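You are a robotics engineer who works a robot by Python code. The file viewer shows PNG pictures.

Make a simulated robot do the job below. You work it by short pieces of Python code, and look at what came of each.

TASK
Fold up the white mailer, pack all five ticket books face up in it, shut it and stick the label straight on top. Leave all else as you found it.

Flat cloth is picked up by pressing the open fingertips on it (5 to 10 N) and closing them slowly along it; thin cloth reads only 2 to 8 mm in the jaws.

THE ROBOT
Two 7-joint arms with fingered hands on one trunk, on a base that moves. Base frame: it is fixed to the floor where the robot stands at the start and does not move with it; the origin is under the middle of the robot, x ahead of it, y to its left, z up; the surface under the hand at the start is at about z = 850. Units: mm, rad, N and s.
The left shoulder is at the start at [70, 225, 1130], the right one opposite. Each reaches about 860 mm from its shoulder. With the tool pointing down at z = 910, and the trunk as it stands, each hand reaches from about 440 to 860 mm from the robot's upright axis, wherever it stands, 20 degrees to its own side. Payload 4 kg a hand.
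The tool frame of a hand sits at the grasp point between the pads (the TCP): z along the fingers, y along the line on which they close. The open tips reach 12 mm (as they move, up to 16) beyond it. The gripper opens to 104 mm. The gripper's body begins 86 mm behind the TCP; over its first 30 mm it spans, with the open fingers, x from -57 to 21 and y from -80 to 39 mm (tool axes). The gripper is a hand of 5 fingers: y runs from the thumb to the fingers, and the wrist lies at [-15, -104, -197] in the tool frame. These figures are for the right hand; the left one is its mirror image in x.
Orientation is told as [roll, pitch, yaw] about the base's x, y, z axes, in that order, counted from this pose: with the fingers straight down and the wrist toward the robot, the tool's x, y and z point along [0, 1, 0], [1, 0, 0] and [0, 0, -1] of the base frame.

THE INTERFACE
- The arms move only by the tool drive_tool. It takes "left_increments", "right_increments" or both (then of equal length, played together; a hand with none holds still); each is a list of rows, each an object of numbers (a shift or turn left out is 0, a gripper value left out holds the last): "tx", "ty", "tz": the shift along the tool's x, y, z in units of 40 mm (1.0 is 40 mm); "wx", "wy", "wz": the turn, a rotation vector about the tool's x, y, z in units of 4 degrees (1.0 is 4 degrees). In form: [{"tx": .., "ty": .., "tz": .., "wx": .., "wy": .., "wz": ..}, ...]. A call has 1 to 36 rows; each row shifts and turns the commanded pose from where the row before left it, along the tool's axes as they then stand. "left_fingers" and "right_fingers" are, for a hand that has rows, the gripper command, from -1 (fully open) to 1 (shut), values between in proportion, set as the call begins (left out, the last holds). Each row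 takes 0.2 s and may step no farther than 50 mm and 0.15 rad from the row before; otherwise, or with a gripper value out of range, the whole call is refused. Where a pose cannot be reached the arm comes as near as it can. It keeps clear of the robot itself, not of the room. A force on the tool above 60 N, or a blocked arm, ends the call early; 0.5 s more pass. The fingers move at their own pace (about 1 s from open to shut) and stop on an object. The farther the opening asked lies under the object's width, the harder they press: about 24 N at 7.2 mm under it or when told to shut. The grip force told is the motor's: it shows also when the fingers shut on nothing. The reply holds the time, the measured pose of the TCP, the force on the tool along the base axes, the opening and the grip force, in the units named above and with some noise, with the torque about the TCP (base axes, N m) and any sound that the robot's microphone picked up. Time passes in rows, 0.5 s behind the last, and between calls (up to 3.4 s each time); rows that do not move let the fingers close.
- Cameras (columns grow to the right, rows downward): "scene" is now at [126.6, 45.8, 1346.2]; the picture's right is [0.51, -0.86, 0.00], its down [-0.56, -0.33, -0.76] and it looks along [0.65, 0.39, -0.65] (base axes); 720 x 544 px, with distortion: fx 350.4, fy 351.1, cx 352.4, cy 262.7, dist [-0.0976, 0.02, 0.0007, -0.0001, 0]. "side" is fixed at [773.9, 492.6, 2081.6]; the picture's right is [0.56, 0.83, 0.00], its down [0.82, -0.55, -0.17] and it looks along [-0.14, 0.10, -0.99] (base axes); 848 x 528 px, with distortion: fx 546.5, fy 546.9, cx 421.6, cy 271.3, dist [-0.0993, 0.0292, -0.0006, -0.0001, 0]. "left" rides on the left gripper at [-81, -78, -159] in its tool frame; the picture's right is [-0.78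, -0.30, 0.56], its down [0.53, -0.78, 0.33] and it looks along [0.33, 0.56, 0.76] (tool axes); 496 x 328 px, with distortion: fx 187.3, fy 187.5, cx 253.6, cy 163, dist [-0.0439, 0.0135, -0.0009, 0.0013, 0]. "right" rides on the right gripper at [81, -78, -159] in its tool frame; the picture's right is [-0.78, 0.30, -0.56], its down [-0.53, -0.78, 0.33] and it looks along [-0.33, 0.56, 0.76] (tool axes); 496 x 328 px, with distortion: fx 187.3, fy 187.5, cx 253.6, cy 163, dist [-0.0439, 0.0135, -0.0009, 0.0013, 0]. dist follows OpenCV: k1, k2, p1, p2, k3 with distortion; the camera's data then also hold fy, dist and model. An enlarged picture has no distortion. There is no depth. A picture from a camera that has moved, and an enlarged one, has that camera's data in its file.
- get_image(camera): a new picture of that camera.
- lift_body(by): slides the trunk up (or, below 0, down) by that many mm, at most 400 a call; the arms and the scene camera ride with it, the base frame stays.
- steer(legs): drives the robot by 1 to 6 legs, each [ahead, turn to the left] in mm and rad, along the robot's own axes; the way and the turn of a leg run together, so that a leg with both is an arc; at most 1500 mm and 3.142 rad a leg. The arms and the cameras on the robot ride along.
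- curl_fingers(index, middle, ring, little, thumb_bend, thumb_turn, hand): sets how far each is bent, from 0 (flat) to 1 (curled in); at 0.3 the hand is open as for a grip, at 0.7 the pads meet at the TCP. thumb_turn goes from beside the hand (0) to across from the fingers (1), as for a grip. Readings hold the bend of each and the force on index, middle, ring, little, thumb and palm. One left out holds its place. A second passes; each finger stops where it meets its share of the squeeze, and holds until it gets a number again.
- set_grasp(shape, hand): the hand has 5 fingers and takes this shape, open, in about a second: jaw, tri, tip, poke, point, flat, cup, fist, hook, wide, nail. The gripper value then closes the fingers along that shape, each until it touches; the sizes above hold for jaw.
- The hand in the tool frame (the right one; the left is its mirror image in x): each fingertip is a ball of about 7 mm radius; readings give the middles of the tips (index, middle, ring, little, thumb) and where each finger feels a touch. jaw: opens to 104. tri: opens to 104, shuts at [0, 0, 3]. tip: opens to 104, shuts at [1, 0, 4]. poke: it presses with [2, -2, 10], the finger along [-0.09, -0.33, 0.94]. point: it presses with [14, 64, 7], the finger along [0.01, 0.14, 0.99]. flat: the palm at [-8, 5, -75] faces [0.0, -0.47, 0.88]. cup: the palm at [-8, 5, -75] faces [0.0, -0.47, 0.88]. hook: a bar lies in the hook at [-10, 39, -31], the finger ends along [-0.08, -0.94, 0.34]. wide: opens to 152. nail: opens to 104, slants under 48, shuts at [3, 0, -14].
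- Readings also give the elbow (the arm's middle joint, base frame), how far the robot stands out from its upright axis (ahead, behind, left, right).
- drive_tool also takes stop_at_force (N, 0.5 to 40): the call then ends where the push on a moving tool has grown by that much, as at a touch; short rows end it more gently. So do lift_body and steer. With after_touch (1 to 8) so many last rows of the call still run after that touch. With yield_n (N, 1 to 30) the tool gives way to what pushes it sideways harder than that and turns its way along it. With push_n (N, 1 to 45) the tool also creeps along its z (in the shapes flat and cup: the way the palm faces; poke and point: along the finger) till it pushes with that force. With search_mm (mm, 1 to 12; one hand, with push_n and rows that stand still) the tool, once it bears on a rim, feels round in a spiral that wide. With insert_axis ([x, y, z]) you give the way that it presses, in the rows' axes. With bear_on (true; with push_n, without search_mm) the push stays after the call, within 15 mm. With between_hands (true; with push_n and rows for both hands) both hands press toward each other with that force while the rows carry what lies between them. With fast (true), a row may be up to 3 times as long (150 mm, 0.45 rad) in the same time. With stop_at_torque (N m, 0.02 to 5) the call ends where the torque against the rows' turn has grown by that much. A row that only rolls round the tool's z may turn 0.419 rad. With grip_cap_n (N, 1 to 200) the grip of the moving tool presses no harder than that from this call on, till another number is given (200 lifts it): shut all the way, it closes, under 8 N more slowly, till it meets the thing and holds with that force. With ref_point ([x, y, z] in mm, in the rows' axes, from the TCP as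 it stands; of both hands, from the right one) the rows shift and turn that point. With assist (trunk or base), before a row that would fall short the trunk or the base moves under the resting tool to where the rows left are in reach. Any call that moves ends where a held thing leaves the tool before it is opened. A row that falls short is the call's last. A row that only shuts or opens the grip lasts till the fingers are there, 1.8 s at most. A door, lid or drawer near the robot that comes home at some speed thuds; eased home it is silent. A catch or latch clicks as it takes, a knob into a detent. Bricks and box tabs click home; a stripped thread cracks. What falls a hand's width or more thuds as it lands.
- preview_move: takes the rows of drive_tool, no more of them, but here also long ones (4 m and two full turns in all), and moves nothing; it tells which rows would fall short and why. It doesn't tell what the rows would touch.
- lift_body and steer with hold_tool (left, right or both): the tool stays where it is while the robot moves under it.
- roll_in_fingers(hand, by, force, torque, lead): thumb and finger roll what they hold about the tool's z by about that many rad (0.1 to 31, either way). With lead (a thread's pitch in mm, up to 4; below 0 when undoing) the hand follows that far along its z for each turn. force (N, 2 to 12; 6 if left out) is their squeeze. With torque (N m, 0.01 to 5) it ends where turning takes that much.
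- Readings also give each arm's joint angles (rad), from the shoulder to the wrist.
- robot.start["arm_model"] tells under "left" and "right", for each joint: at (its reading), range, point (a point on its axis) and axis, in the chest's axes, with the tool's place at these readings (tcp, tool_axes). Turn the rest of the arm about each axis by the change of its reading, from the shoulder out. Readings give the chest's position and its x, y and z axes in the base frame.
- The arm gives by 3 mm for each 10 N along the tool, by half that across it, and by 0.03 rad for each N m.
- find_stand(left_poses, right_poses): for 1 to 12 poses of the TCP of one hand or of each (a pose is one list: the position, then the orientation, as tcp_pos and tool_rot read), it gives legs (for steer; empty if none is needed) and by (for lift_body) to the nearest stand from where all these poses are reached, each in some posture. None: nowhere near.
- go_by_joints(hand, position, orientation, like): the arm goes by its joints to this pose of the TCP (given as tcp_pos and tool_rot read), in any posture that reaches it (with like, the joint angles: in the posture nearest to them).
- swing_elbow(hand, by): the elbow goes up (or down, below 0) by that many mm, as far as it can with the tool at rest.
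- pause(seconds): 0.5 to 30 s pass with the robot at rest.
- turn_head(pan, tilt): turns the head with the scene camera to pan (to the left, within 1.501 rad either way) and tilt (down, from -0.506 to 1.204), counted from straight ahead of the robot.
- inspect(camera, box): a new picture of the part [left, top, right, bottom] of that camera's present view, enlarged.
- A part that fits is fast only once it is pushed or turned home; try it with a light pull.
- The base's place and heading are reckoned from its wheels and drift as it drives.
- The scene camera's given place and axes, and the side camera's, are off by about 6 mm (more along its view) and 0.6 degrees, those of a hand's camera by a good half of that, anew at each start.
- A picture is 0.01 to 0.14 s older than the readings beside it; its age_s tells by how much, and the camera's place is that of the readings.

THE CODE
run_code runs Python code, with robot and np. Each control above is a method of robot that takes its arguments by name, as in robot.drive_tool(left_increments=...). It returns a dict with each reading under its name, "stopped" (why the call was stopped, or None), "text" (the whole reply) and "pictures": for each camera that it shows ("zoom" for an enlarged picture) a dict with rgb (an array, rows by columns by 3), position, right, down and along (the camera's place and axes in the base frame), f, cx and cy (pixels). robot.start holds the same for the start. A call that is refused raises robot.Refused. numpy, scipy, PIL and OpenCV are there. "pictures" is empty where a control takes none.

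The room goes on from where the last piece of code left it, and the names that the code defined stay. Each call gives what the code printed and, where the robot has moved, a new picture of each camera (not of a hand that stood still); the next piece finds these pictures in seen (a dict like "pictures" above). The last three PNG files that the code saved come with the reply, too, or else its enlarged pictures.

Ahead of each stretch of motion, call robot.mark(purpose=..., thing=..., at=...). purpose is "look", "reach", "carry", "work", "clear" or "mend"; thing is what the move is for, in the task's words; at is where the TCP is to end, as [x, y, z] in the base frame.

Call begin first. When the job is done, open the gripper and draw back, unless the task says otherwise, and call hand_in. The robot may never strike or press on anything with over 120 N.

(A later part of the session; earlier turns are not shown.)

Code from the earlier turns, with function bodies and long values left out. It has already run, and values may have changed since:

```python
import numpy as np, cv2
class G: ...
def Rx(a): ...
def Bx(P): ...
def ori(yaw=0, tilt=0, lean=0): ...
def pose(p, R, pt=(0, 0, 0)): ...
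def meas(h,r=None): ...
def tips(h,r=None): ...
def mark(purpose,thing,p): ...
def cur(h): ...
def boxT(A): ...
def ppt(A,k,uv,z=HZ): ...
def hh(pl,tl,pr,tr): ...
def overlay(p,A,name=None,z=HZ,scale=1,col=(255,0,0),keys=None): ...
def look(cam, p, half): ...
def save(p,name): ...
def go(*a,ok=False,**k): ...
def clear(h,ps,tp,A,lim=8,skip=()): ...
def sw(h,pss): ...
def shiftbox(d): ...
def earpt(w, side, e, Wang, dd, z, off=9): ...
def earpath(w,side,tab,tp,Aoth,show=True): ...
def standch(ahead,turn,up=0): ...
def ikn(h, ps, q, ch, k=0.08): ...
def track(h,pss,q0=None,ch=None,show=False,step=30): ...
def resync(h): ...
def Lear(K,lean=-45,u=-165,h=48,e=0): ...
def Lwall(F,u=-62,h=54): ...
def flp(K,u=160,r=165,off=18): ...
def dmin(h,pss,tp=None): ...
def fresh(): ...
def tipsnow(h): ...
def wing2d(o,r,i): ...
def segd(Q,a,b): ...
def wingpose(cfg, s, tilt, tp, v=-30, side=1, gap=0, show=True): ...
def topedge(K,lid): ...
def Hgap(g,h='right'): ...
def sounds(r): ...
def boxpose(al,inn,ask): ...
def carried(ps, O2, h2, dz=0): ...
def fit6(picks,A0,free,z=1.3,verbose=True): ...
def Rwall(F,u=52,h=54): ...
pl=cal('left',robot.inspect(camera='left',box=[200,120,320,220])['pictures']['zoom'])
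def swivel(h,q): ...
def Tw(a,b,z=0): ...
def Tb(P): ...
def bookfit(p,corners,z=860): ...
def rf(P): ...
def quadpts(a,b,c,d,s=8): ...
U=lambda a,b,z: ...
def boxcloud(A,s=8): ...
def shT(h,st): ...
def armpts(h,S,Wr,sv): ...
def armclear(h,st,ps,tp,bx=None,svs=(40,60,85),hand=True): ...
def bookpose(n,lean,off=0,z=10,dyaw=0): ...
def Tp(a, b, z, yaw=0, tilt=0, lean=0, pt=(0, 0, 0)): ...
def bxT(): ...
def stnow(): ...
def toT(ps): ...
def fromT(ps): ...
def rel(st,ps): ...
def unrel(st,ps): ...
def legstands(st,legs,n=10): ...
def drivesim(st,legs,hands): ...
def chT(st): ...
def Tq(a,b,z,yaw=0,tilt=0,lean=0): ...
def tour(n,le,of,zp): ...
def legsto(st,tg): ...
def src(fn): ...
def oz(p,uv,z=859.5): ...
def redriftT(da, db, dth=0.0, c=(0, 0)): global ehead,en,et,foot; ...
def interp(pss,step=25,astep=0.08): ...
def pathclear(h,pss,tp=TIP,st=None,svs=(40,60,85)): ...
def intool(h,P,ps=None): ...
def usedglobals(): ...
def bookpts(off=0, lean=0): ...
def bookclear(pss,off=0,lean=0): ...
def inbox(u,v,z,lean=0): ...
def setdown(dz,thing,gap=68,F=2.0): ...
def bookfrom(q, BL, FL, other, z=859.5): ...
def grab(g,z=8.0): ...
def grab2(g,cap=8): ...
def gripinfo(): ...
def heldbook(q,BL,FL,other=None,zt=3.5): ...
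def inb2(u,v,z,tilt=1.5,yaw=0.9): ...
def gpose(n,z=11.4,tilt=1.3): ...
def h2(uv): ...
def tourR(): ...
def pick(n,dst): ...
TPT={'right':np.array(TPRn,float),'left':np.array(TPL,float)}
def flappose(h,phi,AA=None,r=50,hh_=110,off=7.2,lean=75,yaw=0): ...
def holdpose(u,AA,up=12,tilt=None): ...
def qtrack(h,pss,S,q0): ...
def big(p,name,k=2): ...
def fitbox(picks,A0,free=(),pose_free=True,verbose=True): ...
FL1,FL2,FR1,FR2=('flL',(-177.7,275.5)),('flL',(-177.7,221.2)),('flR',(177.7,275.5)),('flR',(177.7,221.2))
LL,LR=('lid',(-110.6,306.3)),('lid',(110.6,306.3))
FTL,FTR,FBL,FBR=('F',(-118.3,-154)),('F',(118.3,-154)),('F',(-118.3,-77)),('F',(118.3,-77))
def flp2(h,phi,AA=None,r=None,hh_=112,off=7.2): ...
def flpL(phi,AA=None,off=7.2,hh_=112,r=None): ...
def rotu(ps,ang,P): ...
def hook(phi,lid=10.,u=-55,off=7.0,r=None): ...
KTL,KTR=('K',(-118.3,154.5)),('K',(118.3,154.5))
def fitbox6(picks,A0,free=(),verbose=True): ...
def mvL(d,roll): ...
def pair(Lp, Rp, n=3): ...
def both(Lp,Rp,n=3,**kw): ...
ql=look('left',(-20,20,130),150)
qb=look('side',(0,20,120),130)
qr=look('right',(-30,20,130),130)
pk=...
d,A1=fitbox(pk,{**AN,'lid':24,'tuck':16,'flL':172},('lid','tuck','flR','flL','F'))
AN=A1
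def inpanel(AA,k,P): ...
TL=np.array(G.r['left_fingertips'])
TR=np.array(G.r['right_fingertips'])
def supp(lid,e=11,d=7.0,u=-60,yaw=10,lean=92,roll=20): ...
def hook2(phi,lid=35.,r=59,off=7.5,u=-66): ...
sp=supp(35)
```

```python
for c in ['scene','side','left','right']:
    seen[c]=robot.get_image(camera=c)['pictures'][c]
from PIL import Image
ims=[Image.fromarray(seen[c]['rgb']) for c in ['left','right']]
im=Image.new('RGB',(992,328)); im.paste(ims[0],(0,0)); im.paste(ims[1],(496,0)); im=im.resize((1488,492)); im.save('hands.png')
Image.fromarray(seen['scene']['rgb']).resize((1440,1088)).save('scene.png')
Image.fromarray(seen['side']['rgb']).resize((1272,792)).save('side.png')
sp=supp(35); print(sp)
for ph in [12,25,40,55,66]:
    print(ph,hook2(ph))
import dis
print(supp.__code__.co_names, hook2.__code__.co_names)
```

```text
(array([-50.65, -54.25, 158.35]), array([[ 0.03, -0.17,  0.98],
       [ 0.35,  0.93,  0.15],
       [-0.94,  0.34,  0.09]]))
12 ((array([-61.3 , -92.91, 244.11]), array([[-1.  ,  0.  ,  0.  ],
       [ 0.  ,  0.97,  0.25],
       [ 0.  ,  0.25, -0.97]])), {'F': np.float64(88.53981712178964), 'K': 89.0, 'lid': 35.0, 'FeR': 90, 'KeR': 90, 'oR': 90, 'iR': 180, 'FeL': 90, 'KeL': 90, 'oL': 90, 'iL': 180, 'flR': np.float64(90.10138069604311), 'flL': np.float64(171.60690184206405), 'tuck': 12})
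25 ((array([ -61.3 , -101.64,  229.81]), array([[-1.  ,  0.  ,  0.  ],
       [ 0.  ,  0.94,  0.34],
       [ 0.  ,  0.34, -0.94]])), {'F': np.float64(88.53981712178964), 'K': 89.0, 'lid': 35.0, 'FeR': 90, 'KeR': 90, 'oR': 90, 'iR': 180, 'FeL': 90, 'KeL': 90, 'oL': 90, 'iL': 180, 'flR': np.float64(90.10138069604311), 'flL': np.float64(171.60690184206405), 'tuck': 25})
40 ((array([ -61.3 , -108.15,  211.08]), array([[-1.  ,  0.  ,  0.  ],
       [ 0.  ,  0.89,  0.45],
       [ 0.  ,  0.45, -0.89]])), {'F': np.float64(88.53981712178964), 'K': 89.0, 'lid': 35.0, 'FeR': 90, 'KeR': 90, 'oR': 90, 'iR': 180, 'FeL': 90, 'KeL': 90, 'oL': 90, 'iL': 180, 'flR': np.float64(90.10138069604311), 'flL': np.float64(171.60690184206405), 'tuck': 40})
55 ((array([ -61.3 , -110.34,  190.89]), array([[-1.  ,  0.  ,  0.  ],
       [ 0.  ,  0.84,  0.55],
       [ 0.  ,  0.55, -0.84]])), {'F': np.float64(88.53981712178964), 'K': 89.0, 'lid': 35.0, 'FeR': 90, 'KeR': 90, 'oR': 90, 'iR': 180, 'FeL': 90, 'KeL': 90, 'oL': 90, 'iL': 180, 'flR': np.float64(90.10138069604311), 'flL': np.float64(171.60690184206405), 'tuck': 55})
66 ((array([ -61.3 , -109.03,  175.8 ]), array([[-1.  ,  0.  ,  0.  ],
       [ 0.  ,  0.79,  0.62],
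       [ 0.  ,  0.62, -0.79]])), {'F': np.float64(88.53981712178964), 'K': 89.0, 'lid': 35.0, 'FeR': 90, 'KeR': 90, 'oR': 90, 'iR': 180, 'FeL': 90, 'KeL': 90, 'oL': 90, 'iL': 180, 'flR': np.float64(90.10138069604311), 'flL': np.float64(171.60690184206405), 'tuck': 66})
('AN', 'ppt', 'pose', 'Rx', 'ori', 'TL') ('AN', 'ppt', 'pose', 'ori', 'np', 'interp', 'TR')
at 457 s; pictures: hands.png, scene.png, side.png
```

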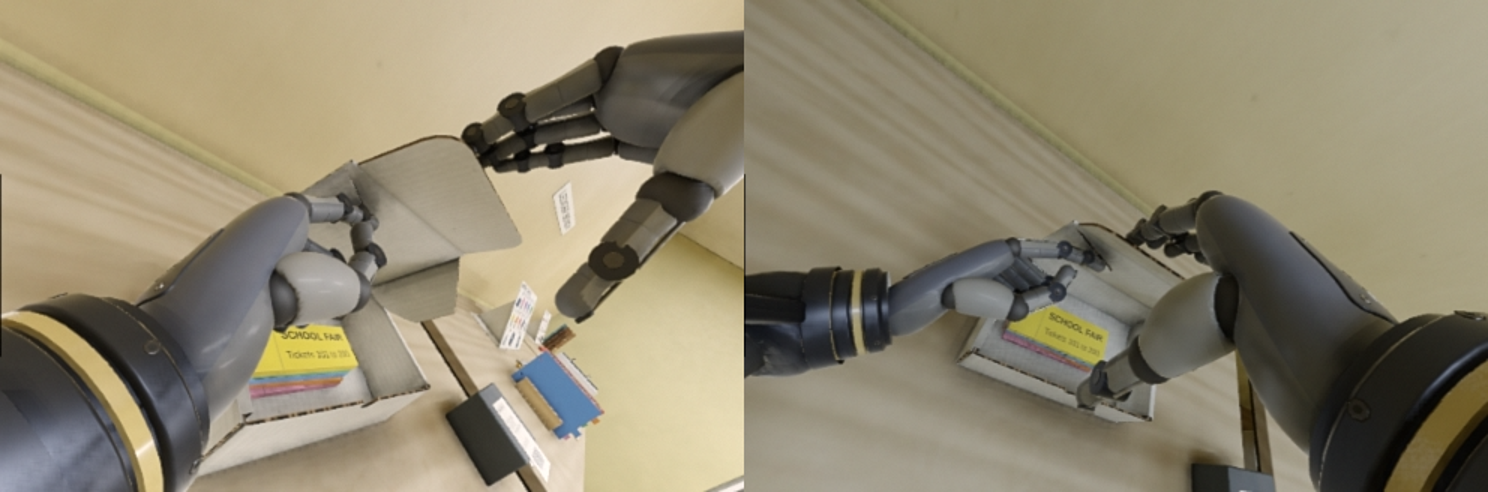

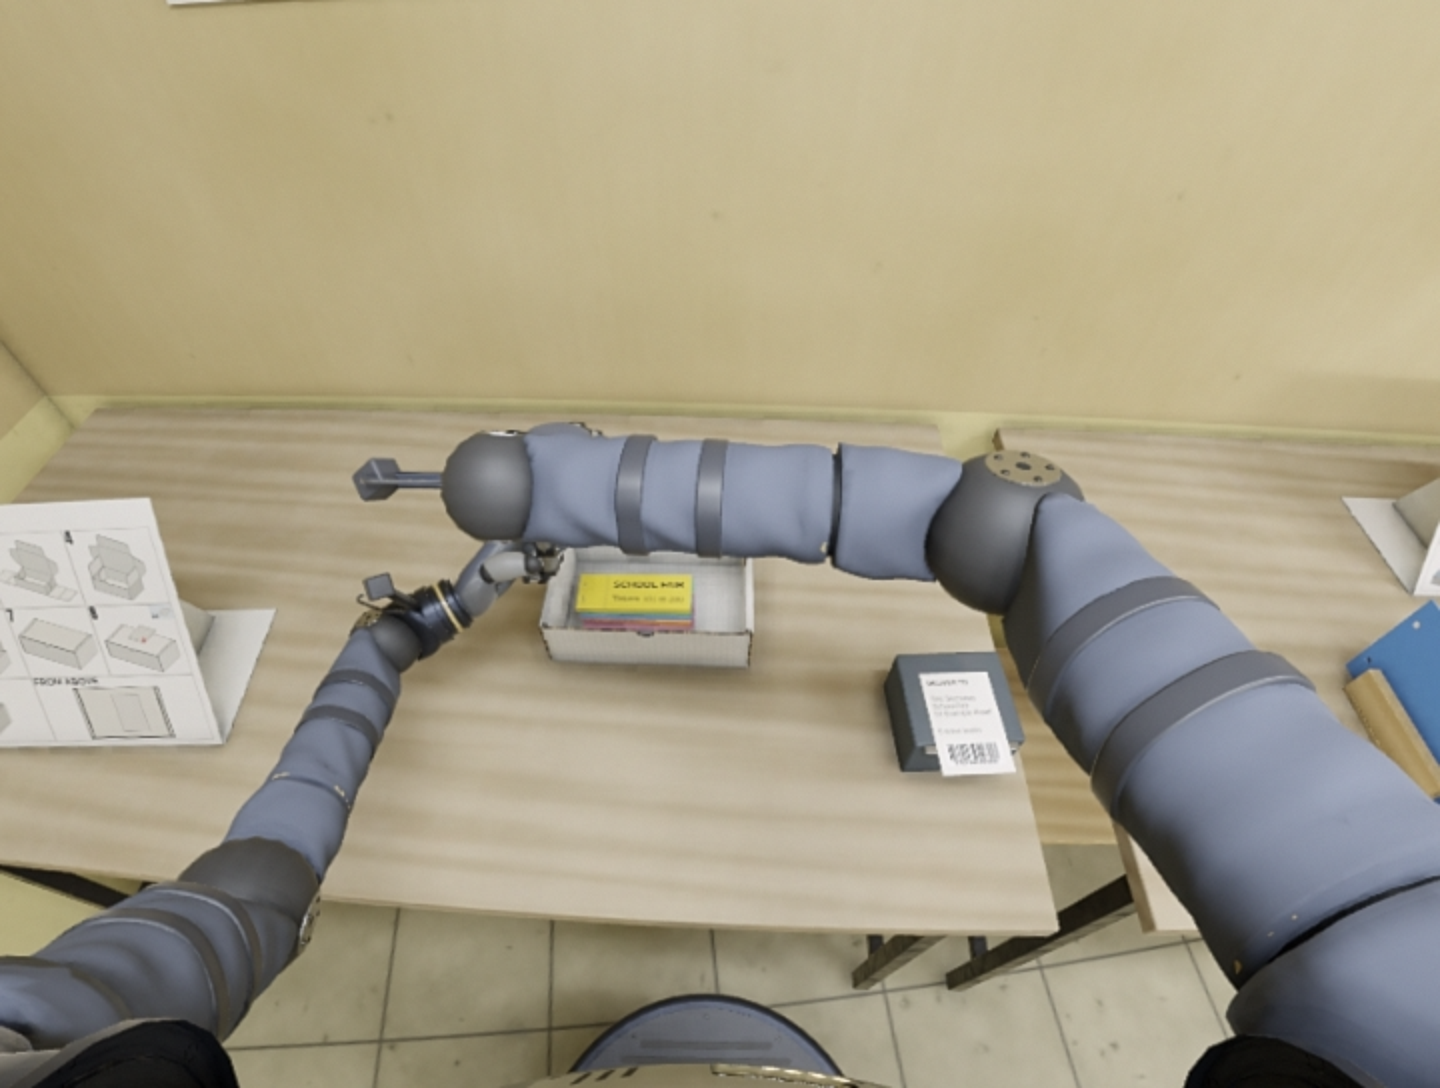

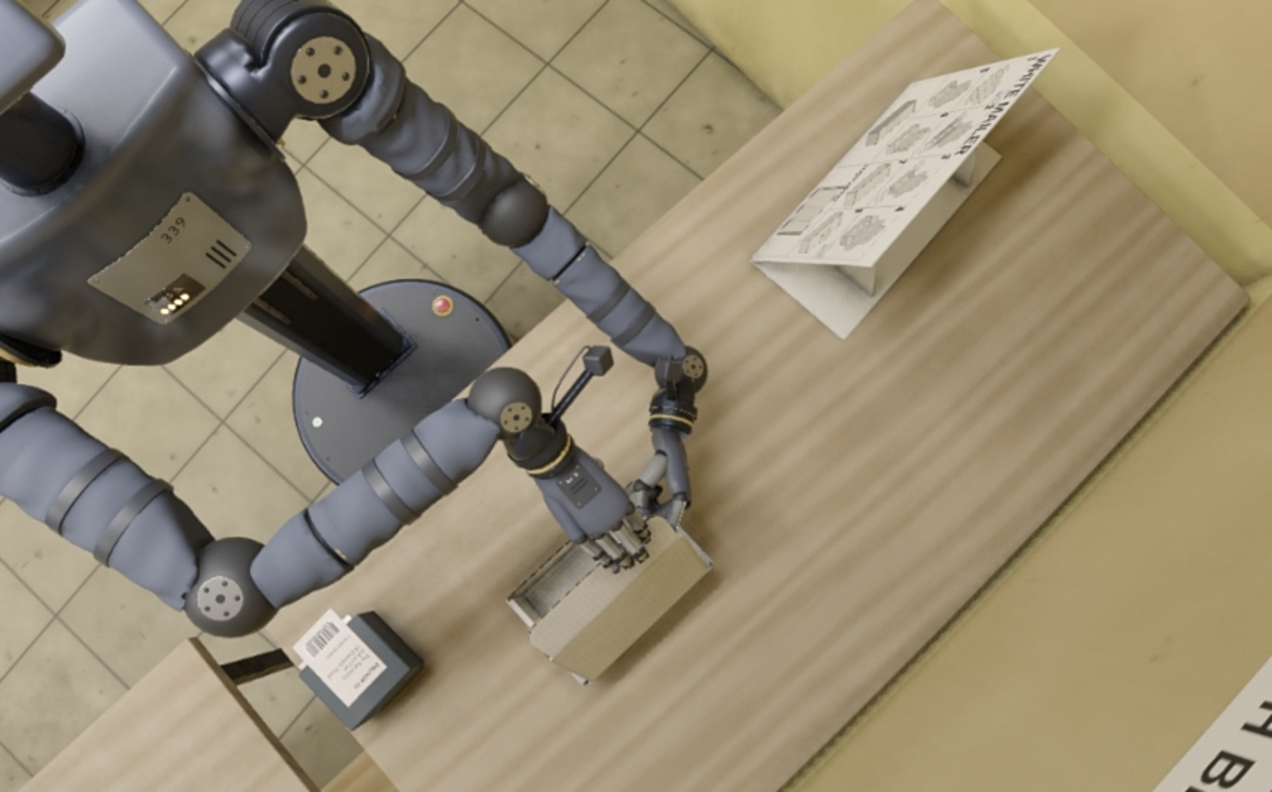

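```python
sp=supp(35)
h12=hook2(12)[0]
mark('work','white mailer lid tuck',h12[0])
r=both([sp],[h12],n=4)
print(tips('left',r)); print(tips('right',r))
```

```text
t 458.2 stopped: None
left tcp [-50.35 -54.1  157.8 ] F [-0.01 -3.34 -1.3 ] ff [3.1, 0.1, 0.0, 0.0, 0.1, 0.0] gap 96.0 err [ 0.3   0.14 -0.55]
right tcp [-60.18 -93.76 245.  ] F [-2.08  2.25  0.3 ] ff [3.1, 0.1, 0.1, 0.0, 0.1, 0.0] gap 101.0 err [ 1.12 -0.85  0.89]
[[ -62.54   -1.62  191.83]
 [-104.67  -65.    140.82]
 [-109.26  -63.63  126.02]
 [-113.51  -59.97  113.69]
 [ -82.57  -35.94  183.37]]
[[ -66.56  -43.55  252.89]
 [ -48.37  -35.58  255.71]
 [ -32.26  -34.84  259.76]
 [ -16.99  -42.91  277.15]
 [ -60.1  -151.25  228.44]]
at 458 s; pictures: scene, right, left, side
```

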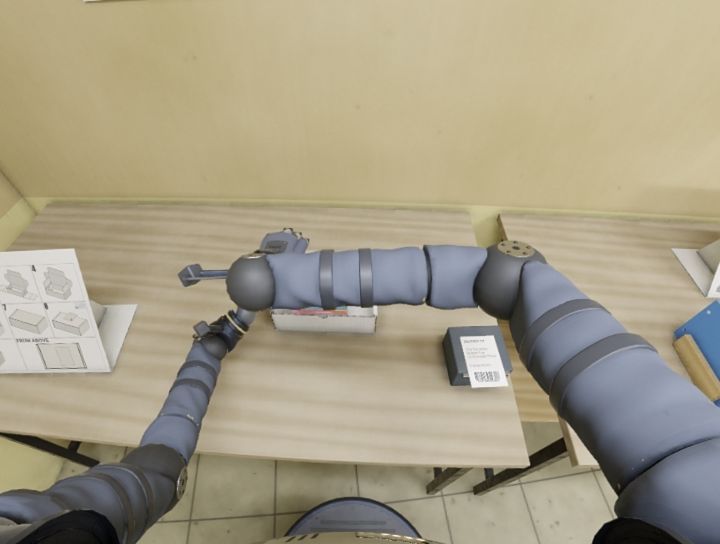

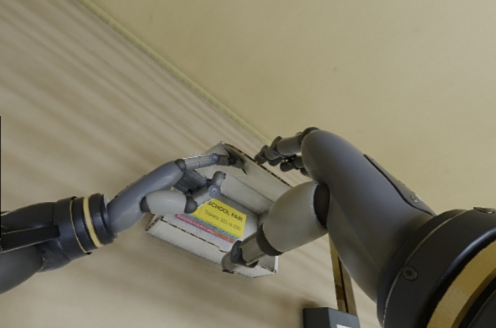

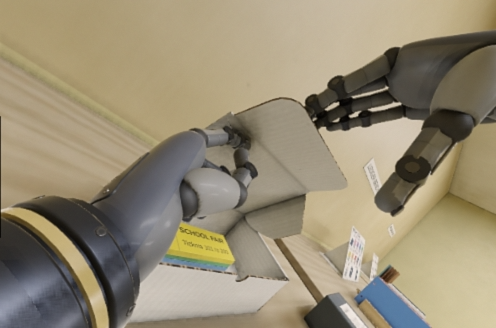

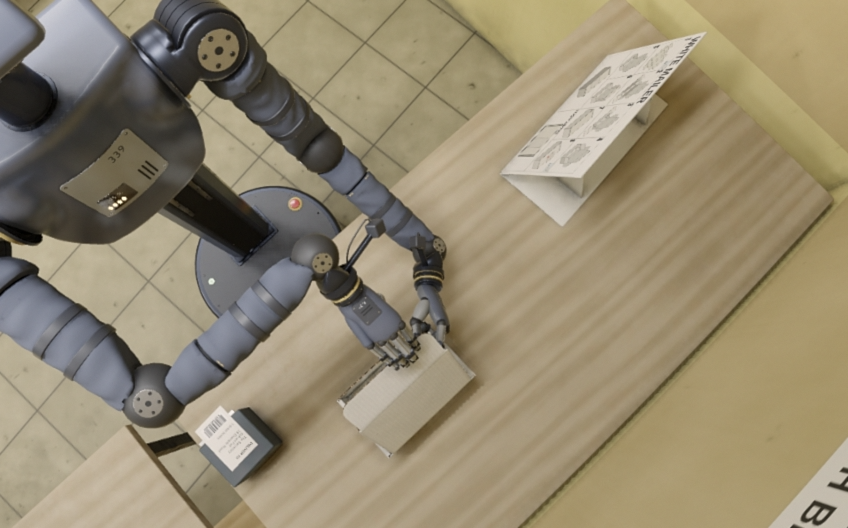

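```python
A1=dict(AN); A1.update(lid=35,tuck=14)
zs=look('side',(0,0,100),190)
overlay(zs,A1,'o1.png')
overlay(seen['left'],A1,'o2.png',scale=2)
overlay(seen['right'],A1,'o3.png',scale=2)
print(FL1,FL2,FR1,FR2,LL,LR,FTL,FTR,FBL,FBR,KTL,KTR)
```

```text
('flL', (-177.7, 275.5)) ('flL', (-177.7, 221.2)) ('flR', (177.7, 275.5)) ('flR', (177.7, 221.2)) ('lid', (-110.6, 306.3)) ('lid', (110.6, 306.3)) ('F', (-118.3, -154)) ('F', (118.3, -154)) ('F', (-118.3, -77)) ('F', (118.3, -77)) ('K', (-118.3, 154.5)) ('K', (118.3, 154.5))
at 459 s; pictures: o1.png, o2.png, o3.png
```

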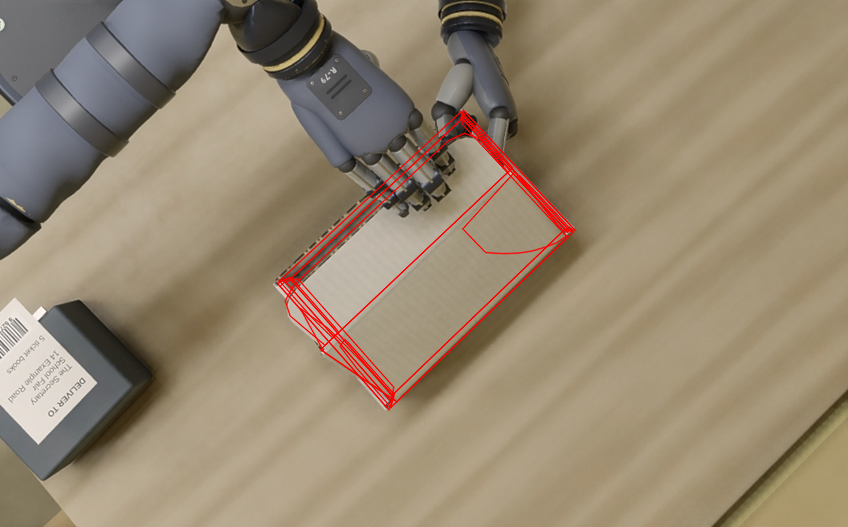

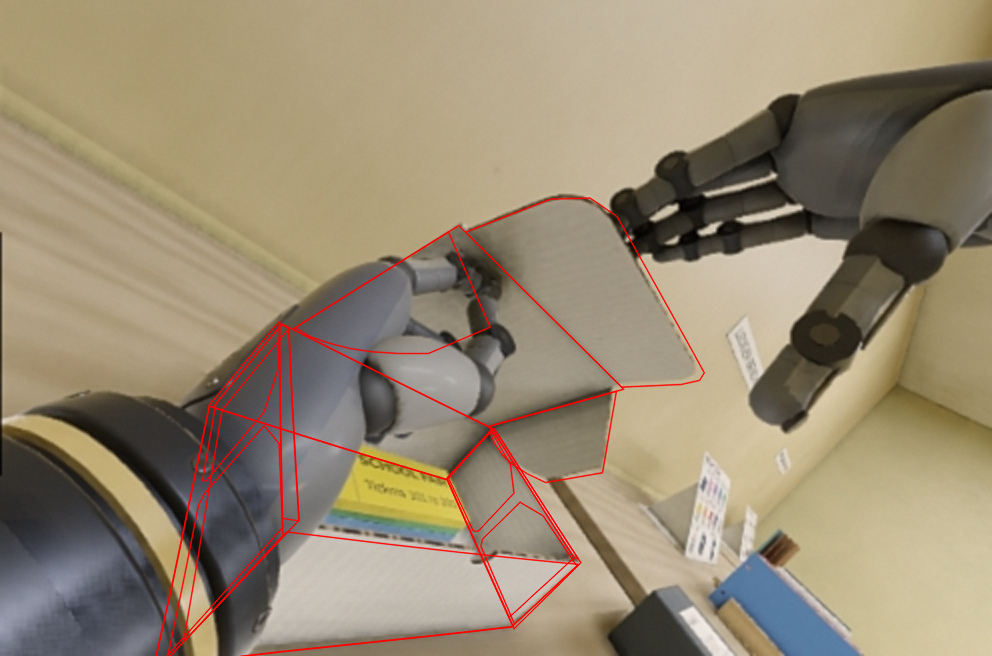

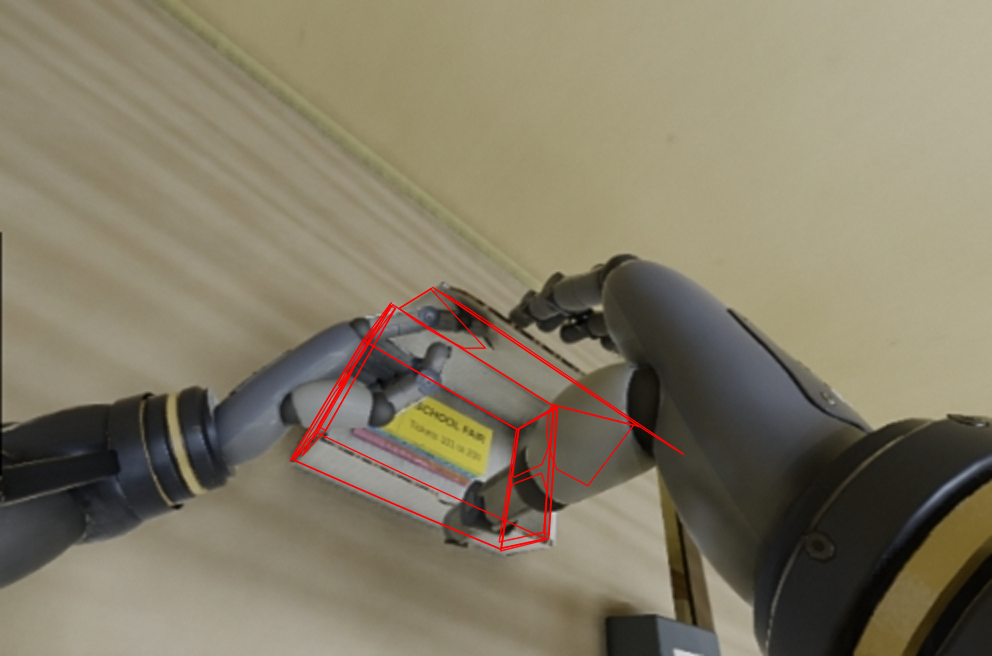

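```python
AN.update(lid=35,tuck=14)
P=[hook2(p)[0] for p in (25,33,42)]
mark('work','white mailer lid tuck',P[-1][0])
r=go(R=P,step=8,astep=0.06)
print(tips('left',r)[0]); print(tips('right',r)[:3])
A1=dict(AN); A1.update(lid=35,tuck=40)
zs=look('side',(0,0,100),190)
overlay(zs,A1,'o1.png')
overlay(r['pictures']['right'],A1,'o3.png',scale=2)
pl=robot.get_image(camera='left')['pictures']['left']
overlay(pl,A1,'o2.png',scale=2)
```

```text
t 460.1 stopped: None
right tcp [ -59.45 -107.94  209.8 ] F [0.23 3.41 2.7 ] ff [4.4, 0.1, 0.1, 0.0, 0.0, 0.1] gap 100.6 err [1.85 0.76 1.35]
[-61.52  -3.58 188.22]
[[-65.28 -59.05 230.67]
 [-47.69 -53.77 233.59]
 [-31.58 -53.97 237.71]]
Traceback (most recent call last):
  File "code272", line 10, in <module>
    overlay(r['pictures']['right'],A1,'o3.png',scale=2)
            ~~~~~~~~~~~~~^^^^^^^^^
KeyError: 'right'
at 460 s; pictures: scene, right, side, o1.png
```

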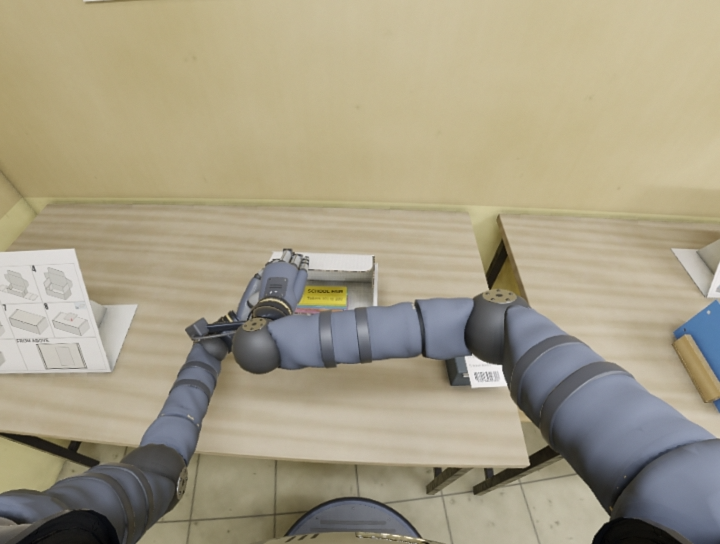

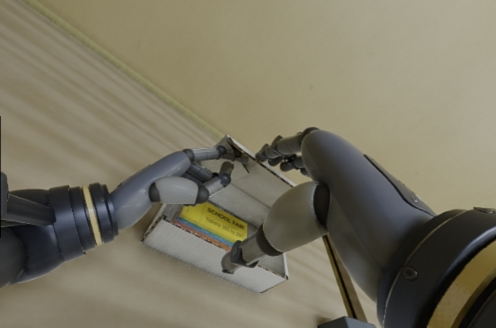

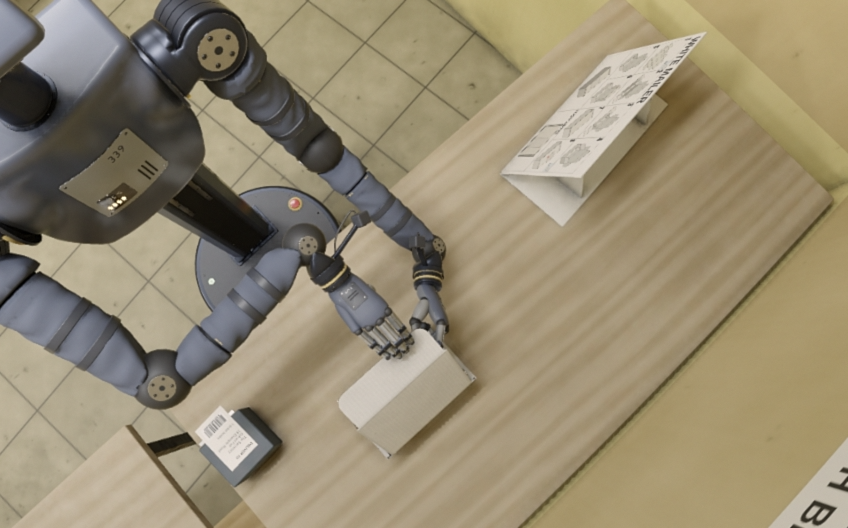

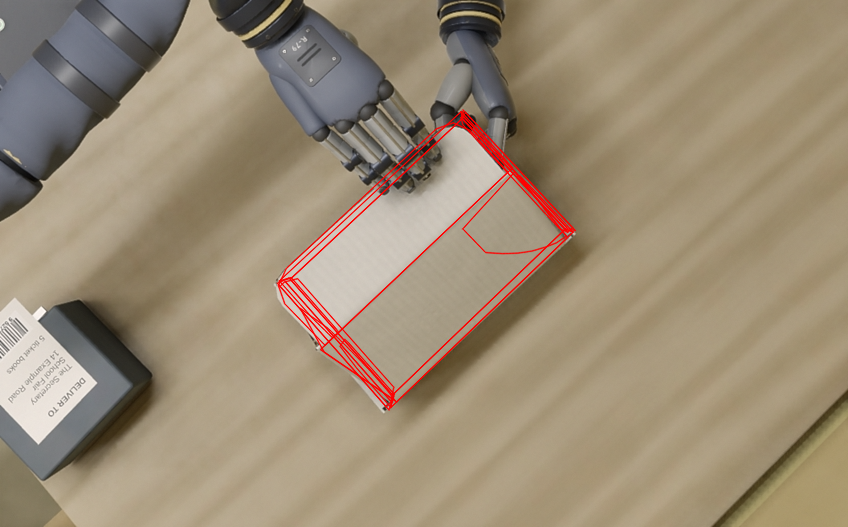

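```python
pl=robot.get_image(camera='left')['pictures']['left']
A1=dict(AN); A1.update(lid=36,tuck=36)
overlay(pl,A1,'o2.png',scale=2)
overlay(seen['right'],A1,'o3.png',scale=2)
print([ (k,r[k]) for k in r if 'left' in k and ('force' in k)])
```

```text
[('left_ft_force', [-4.8, -1.7, -3.2]), ('left_gripper_force', 0.0), ('left_finger forces', [6.3, 0.0, 0.0, 0.1, 0.0, 0.0])]
at 460 s; pictures: o2.png, o3.png
```

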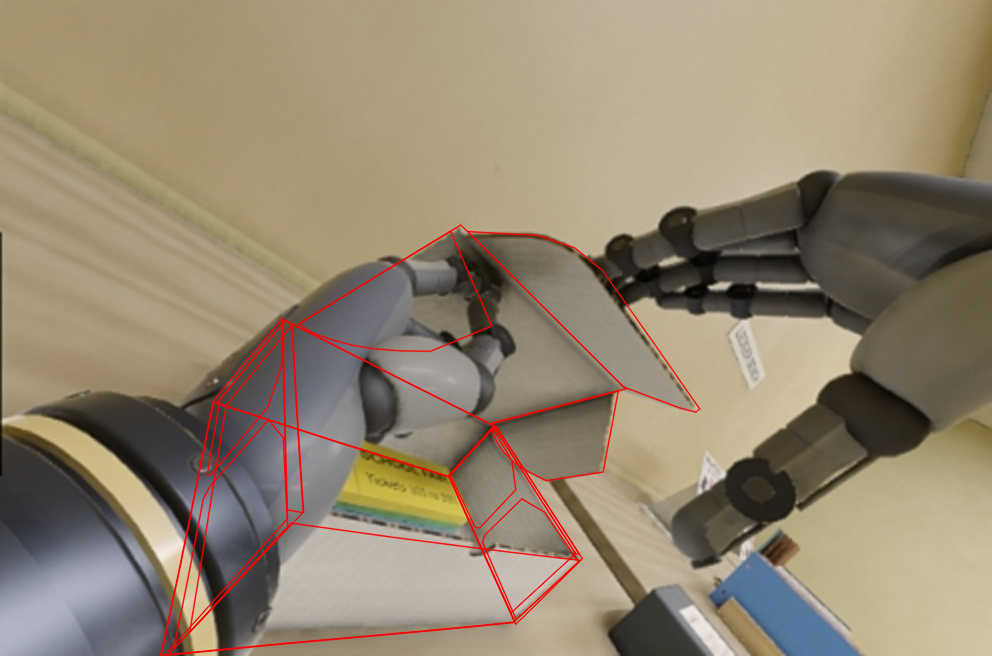

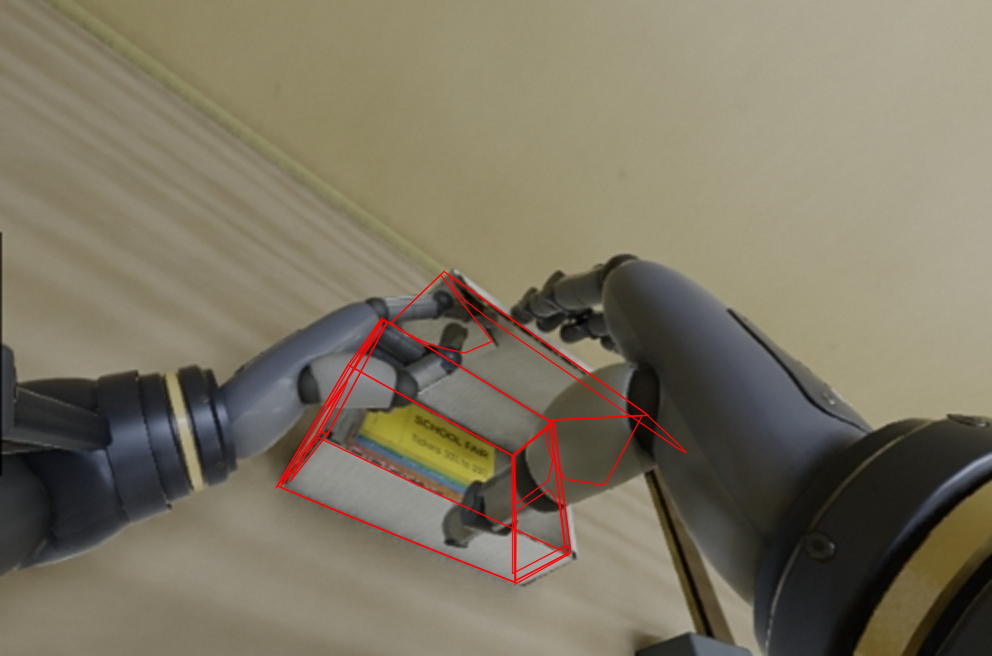

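```python
AN.update(lid=36,tuck=36)
P=[hook2(p)[0] for p in (52,61,70)]
mark('work','white mailer lid tuck',P[-1][0])
r=go(R=P,step=8,astep=0.06)
print(tips('left',r)); print(tips('right',r)[:3])
print([ (k,r[k]) for k in r if 'left' in k and ('force' in k)])
A1=dict(AN); A1.update(lid=36,tuck=64)
zs=look('side',(0,0,100),190)
overlay(zs,A1,'o1.png')
pr=robot.get_image(camera='right')['pictures']['right']
overlay(pr,A1,'o3.png',scale=2)
pl=robot.get_image(camera='left')['pictures']['left']
overlay(pl,A1,'o2.png',scale=2)
```

```text
t 461.6 stopped: None
right tcp [ -60.43 -108.4   174.1 ] F [-0.49  1.39  3.8 ] ff [3.6, 0.1, 0.1, 0.0, 0.1, 0.0] gap 100.9 err [ 0.87 -0.46  3.75]
[[ -62.6    -2.6   191.26]
 [-104.5   -67.03  139.77]
 [-109.11  -65.68  124.98]
 [-113.36  -62.04  112.65]
 [ -82.35  -37.95  182.27]]
[[-66.24 -66.76 202.87]
 [-48.53 -60.42 208.68]
 [-32.41 -61.49 212.61]]
[('left_ft_force', [-2.4, -1.3, -3.2]), ('left_gripper_force', 0.1), ('left_finger forces', [4.1, 0.2, 0.1, 0.0, 0.0, 0.1])]
at 462 s; pictures: scene, right, left, side, o1.png, o3.png, o2.png
```

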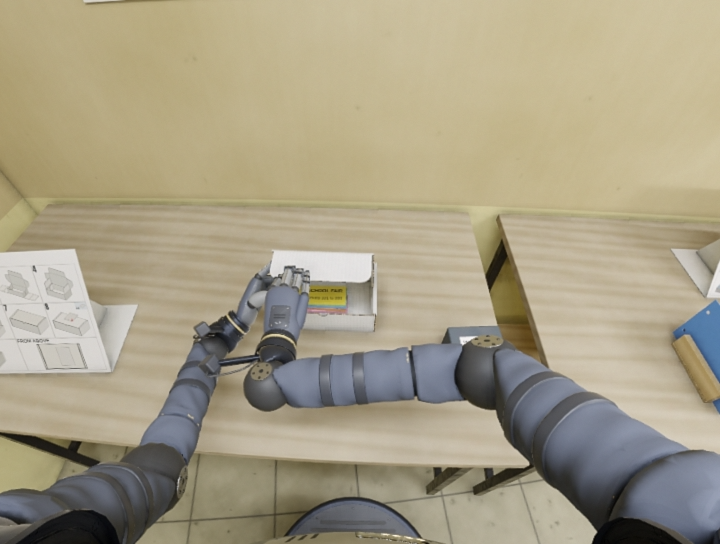

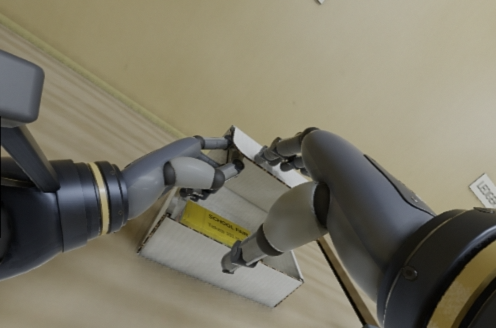

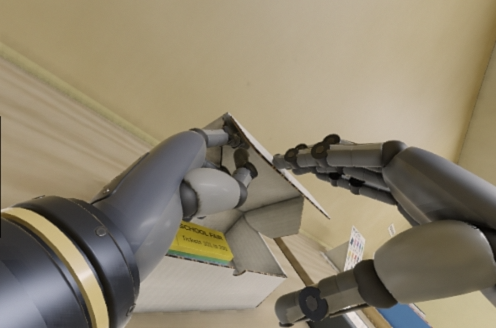

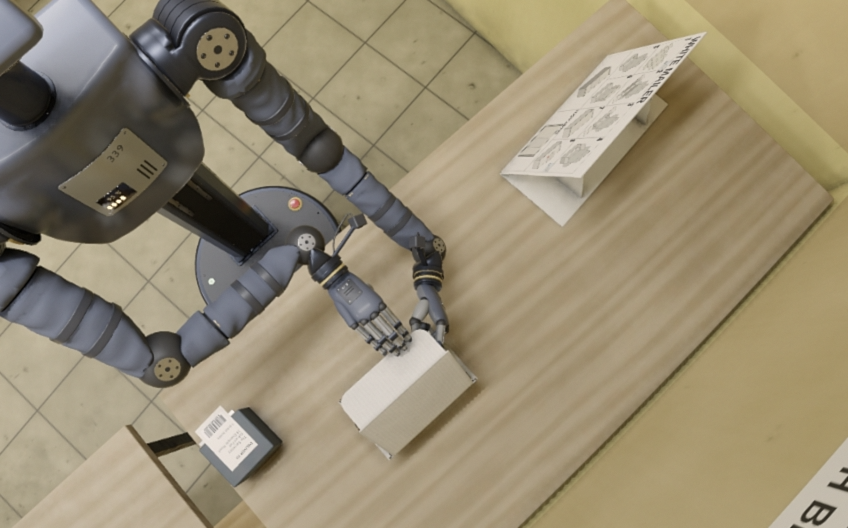

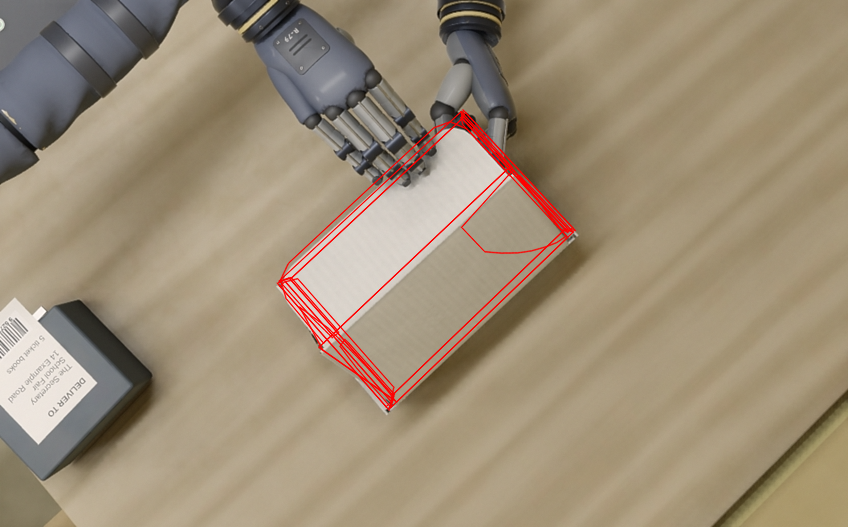

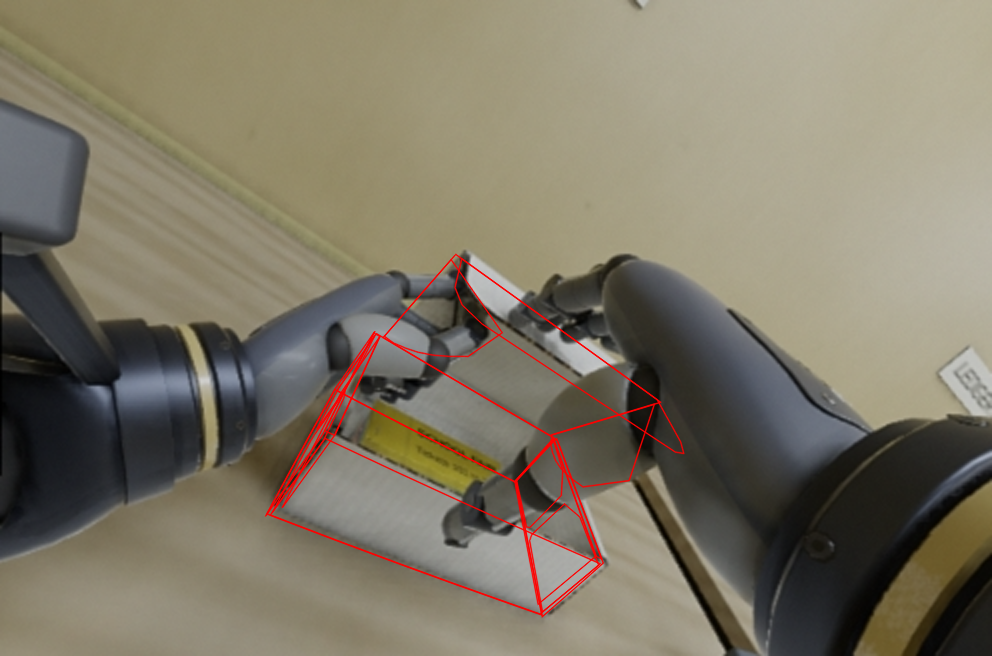

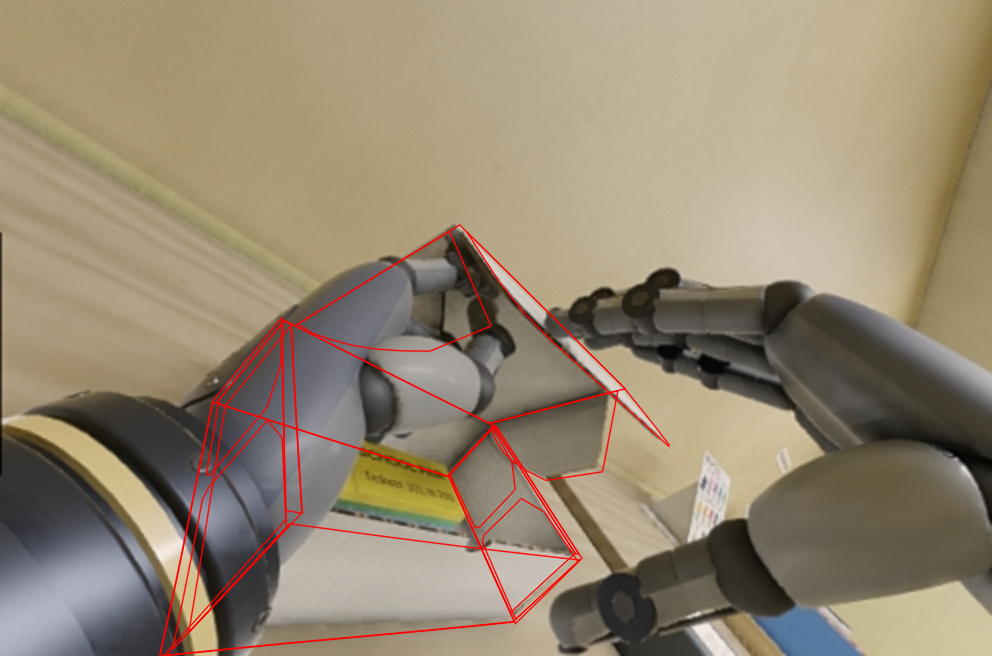

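```python
AN.update(lid=36,tuck=64)
zl=look('left',(-70,0,170),70)
save(zl,'zl.png')
zr=look('right',(-70,0,150),90)
save(zr,'zr.png')
zc=look('scene',(0,0,110),170)
save(zc,'zc.png')
```

```text
at 462 s; pictures: zl.png, zr.png, zc.png
```

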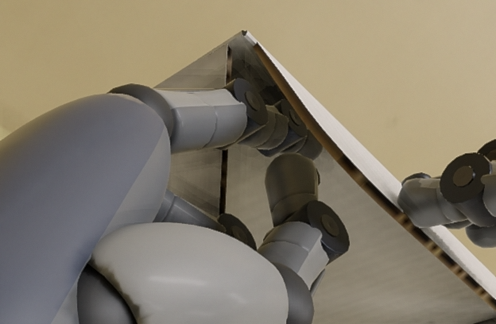

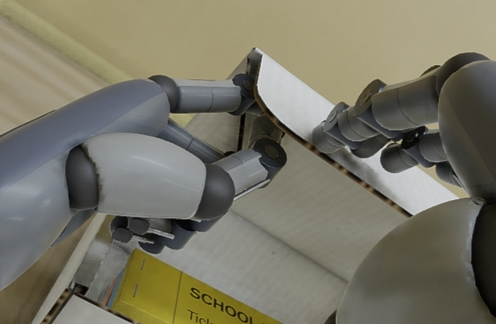

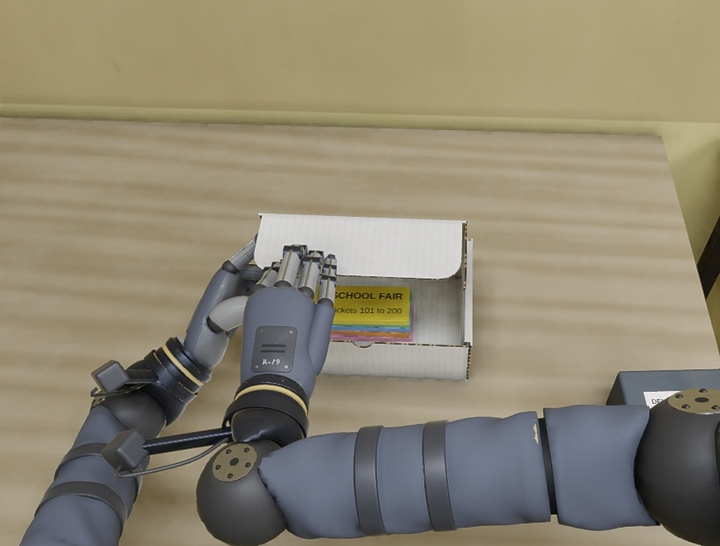

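```python
for a in (125,135,145):
    A1=dict(AN); A1.update(flL=a)
    overlay(zl,A1,f'zl{a}.png',scale=2,keys=['flL','lid','tuck'])
```

```text
at 462 s; pictures: zl125.png, zl135.png, zl145.png
```

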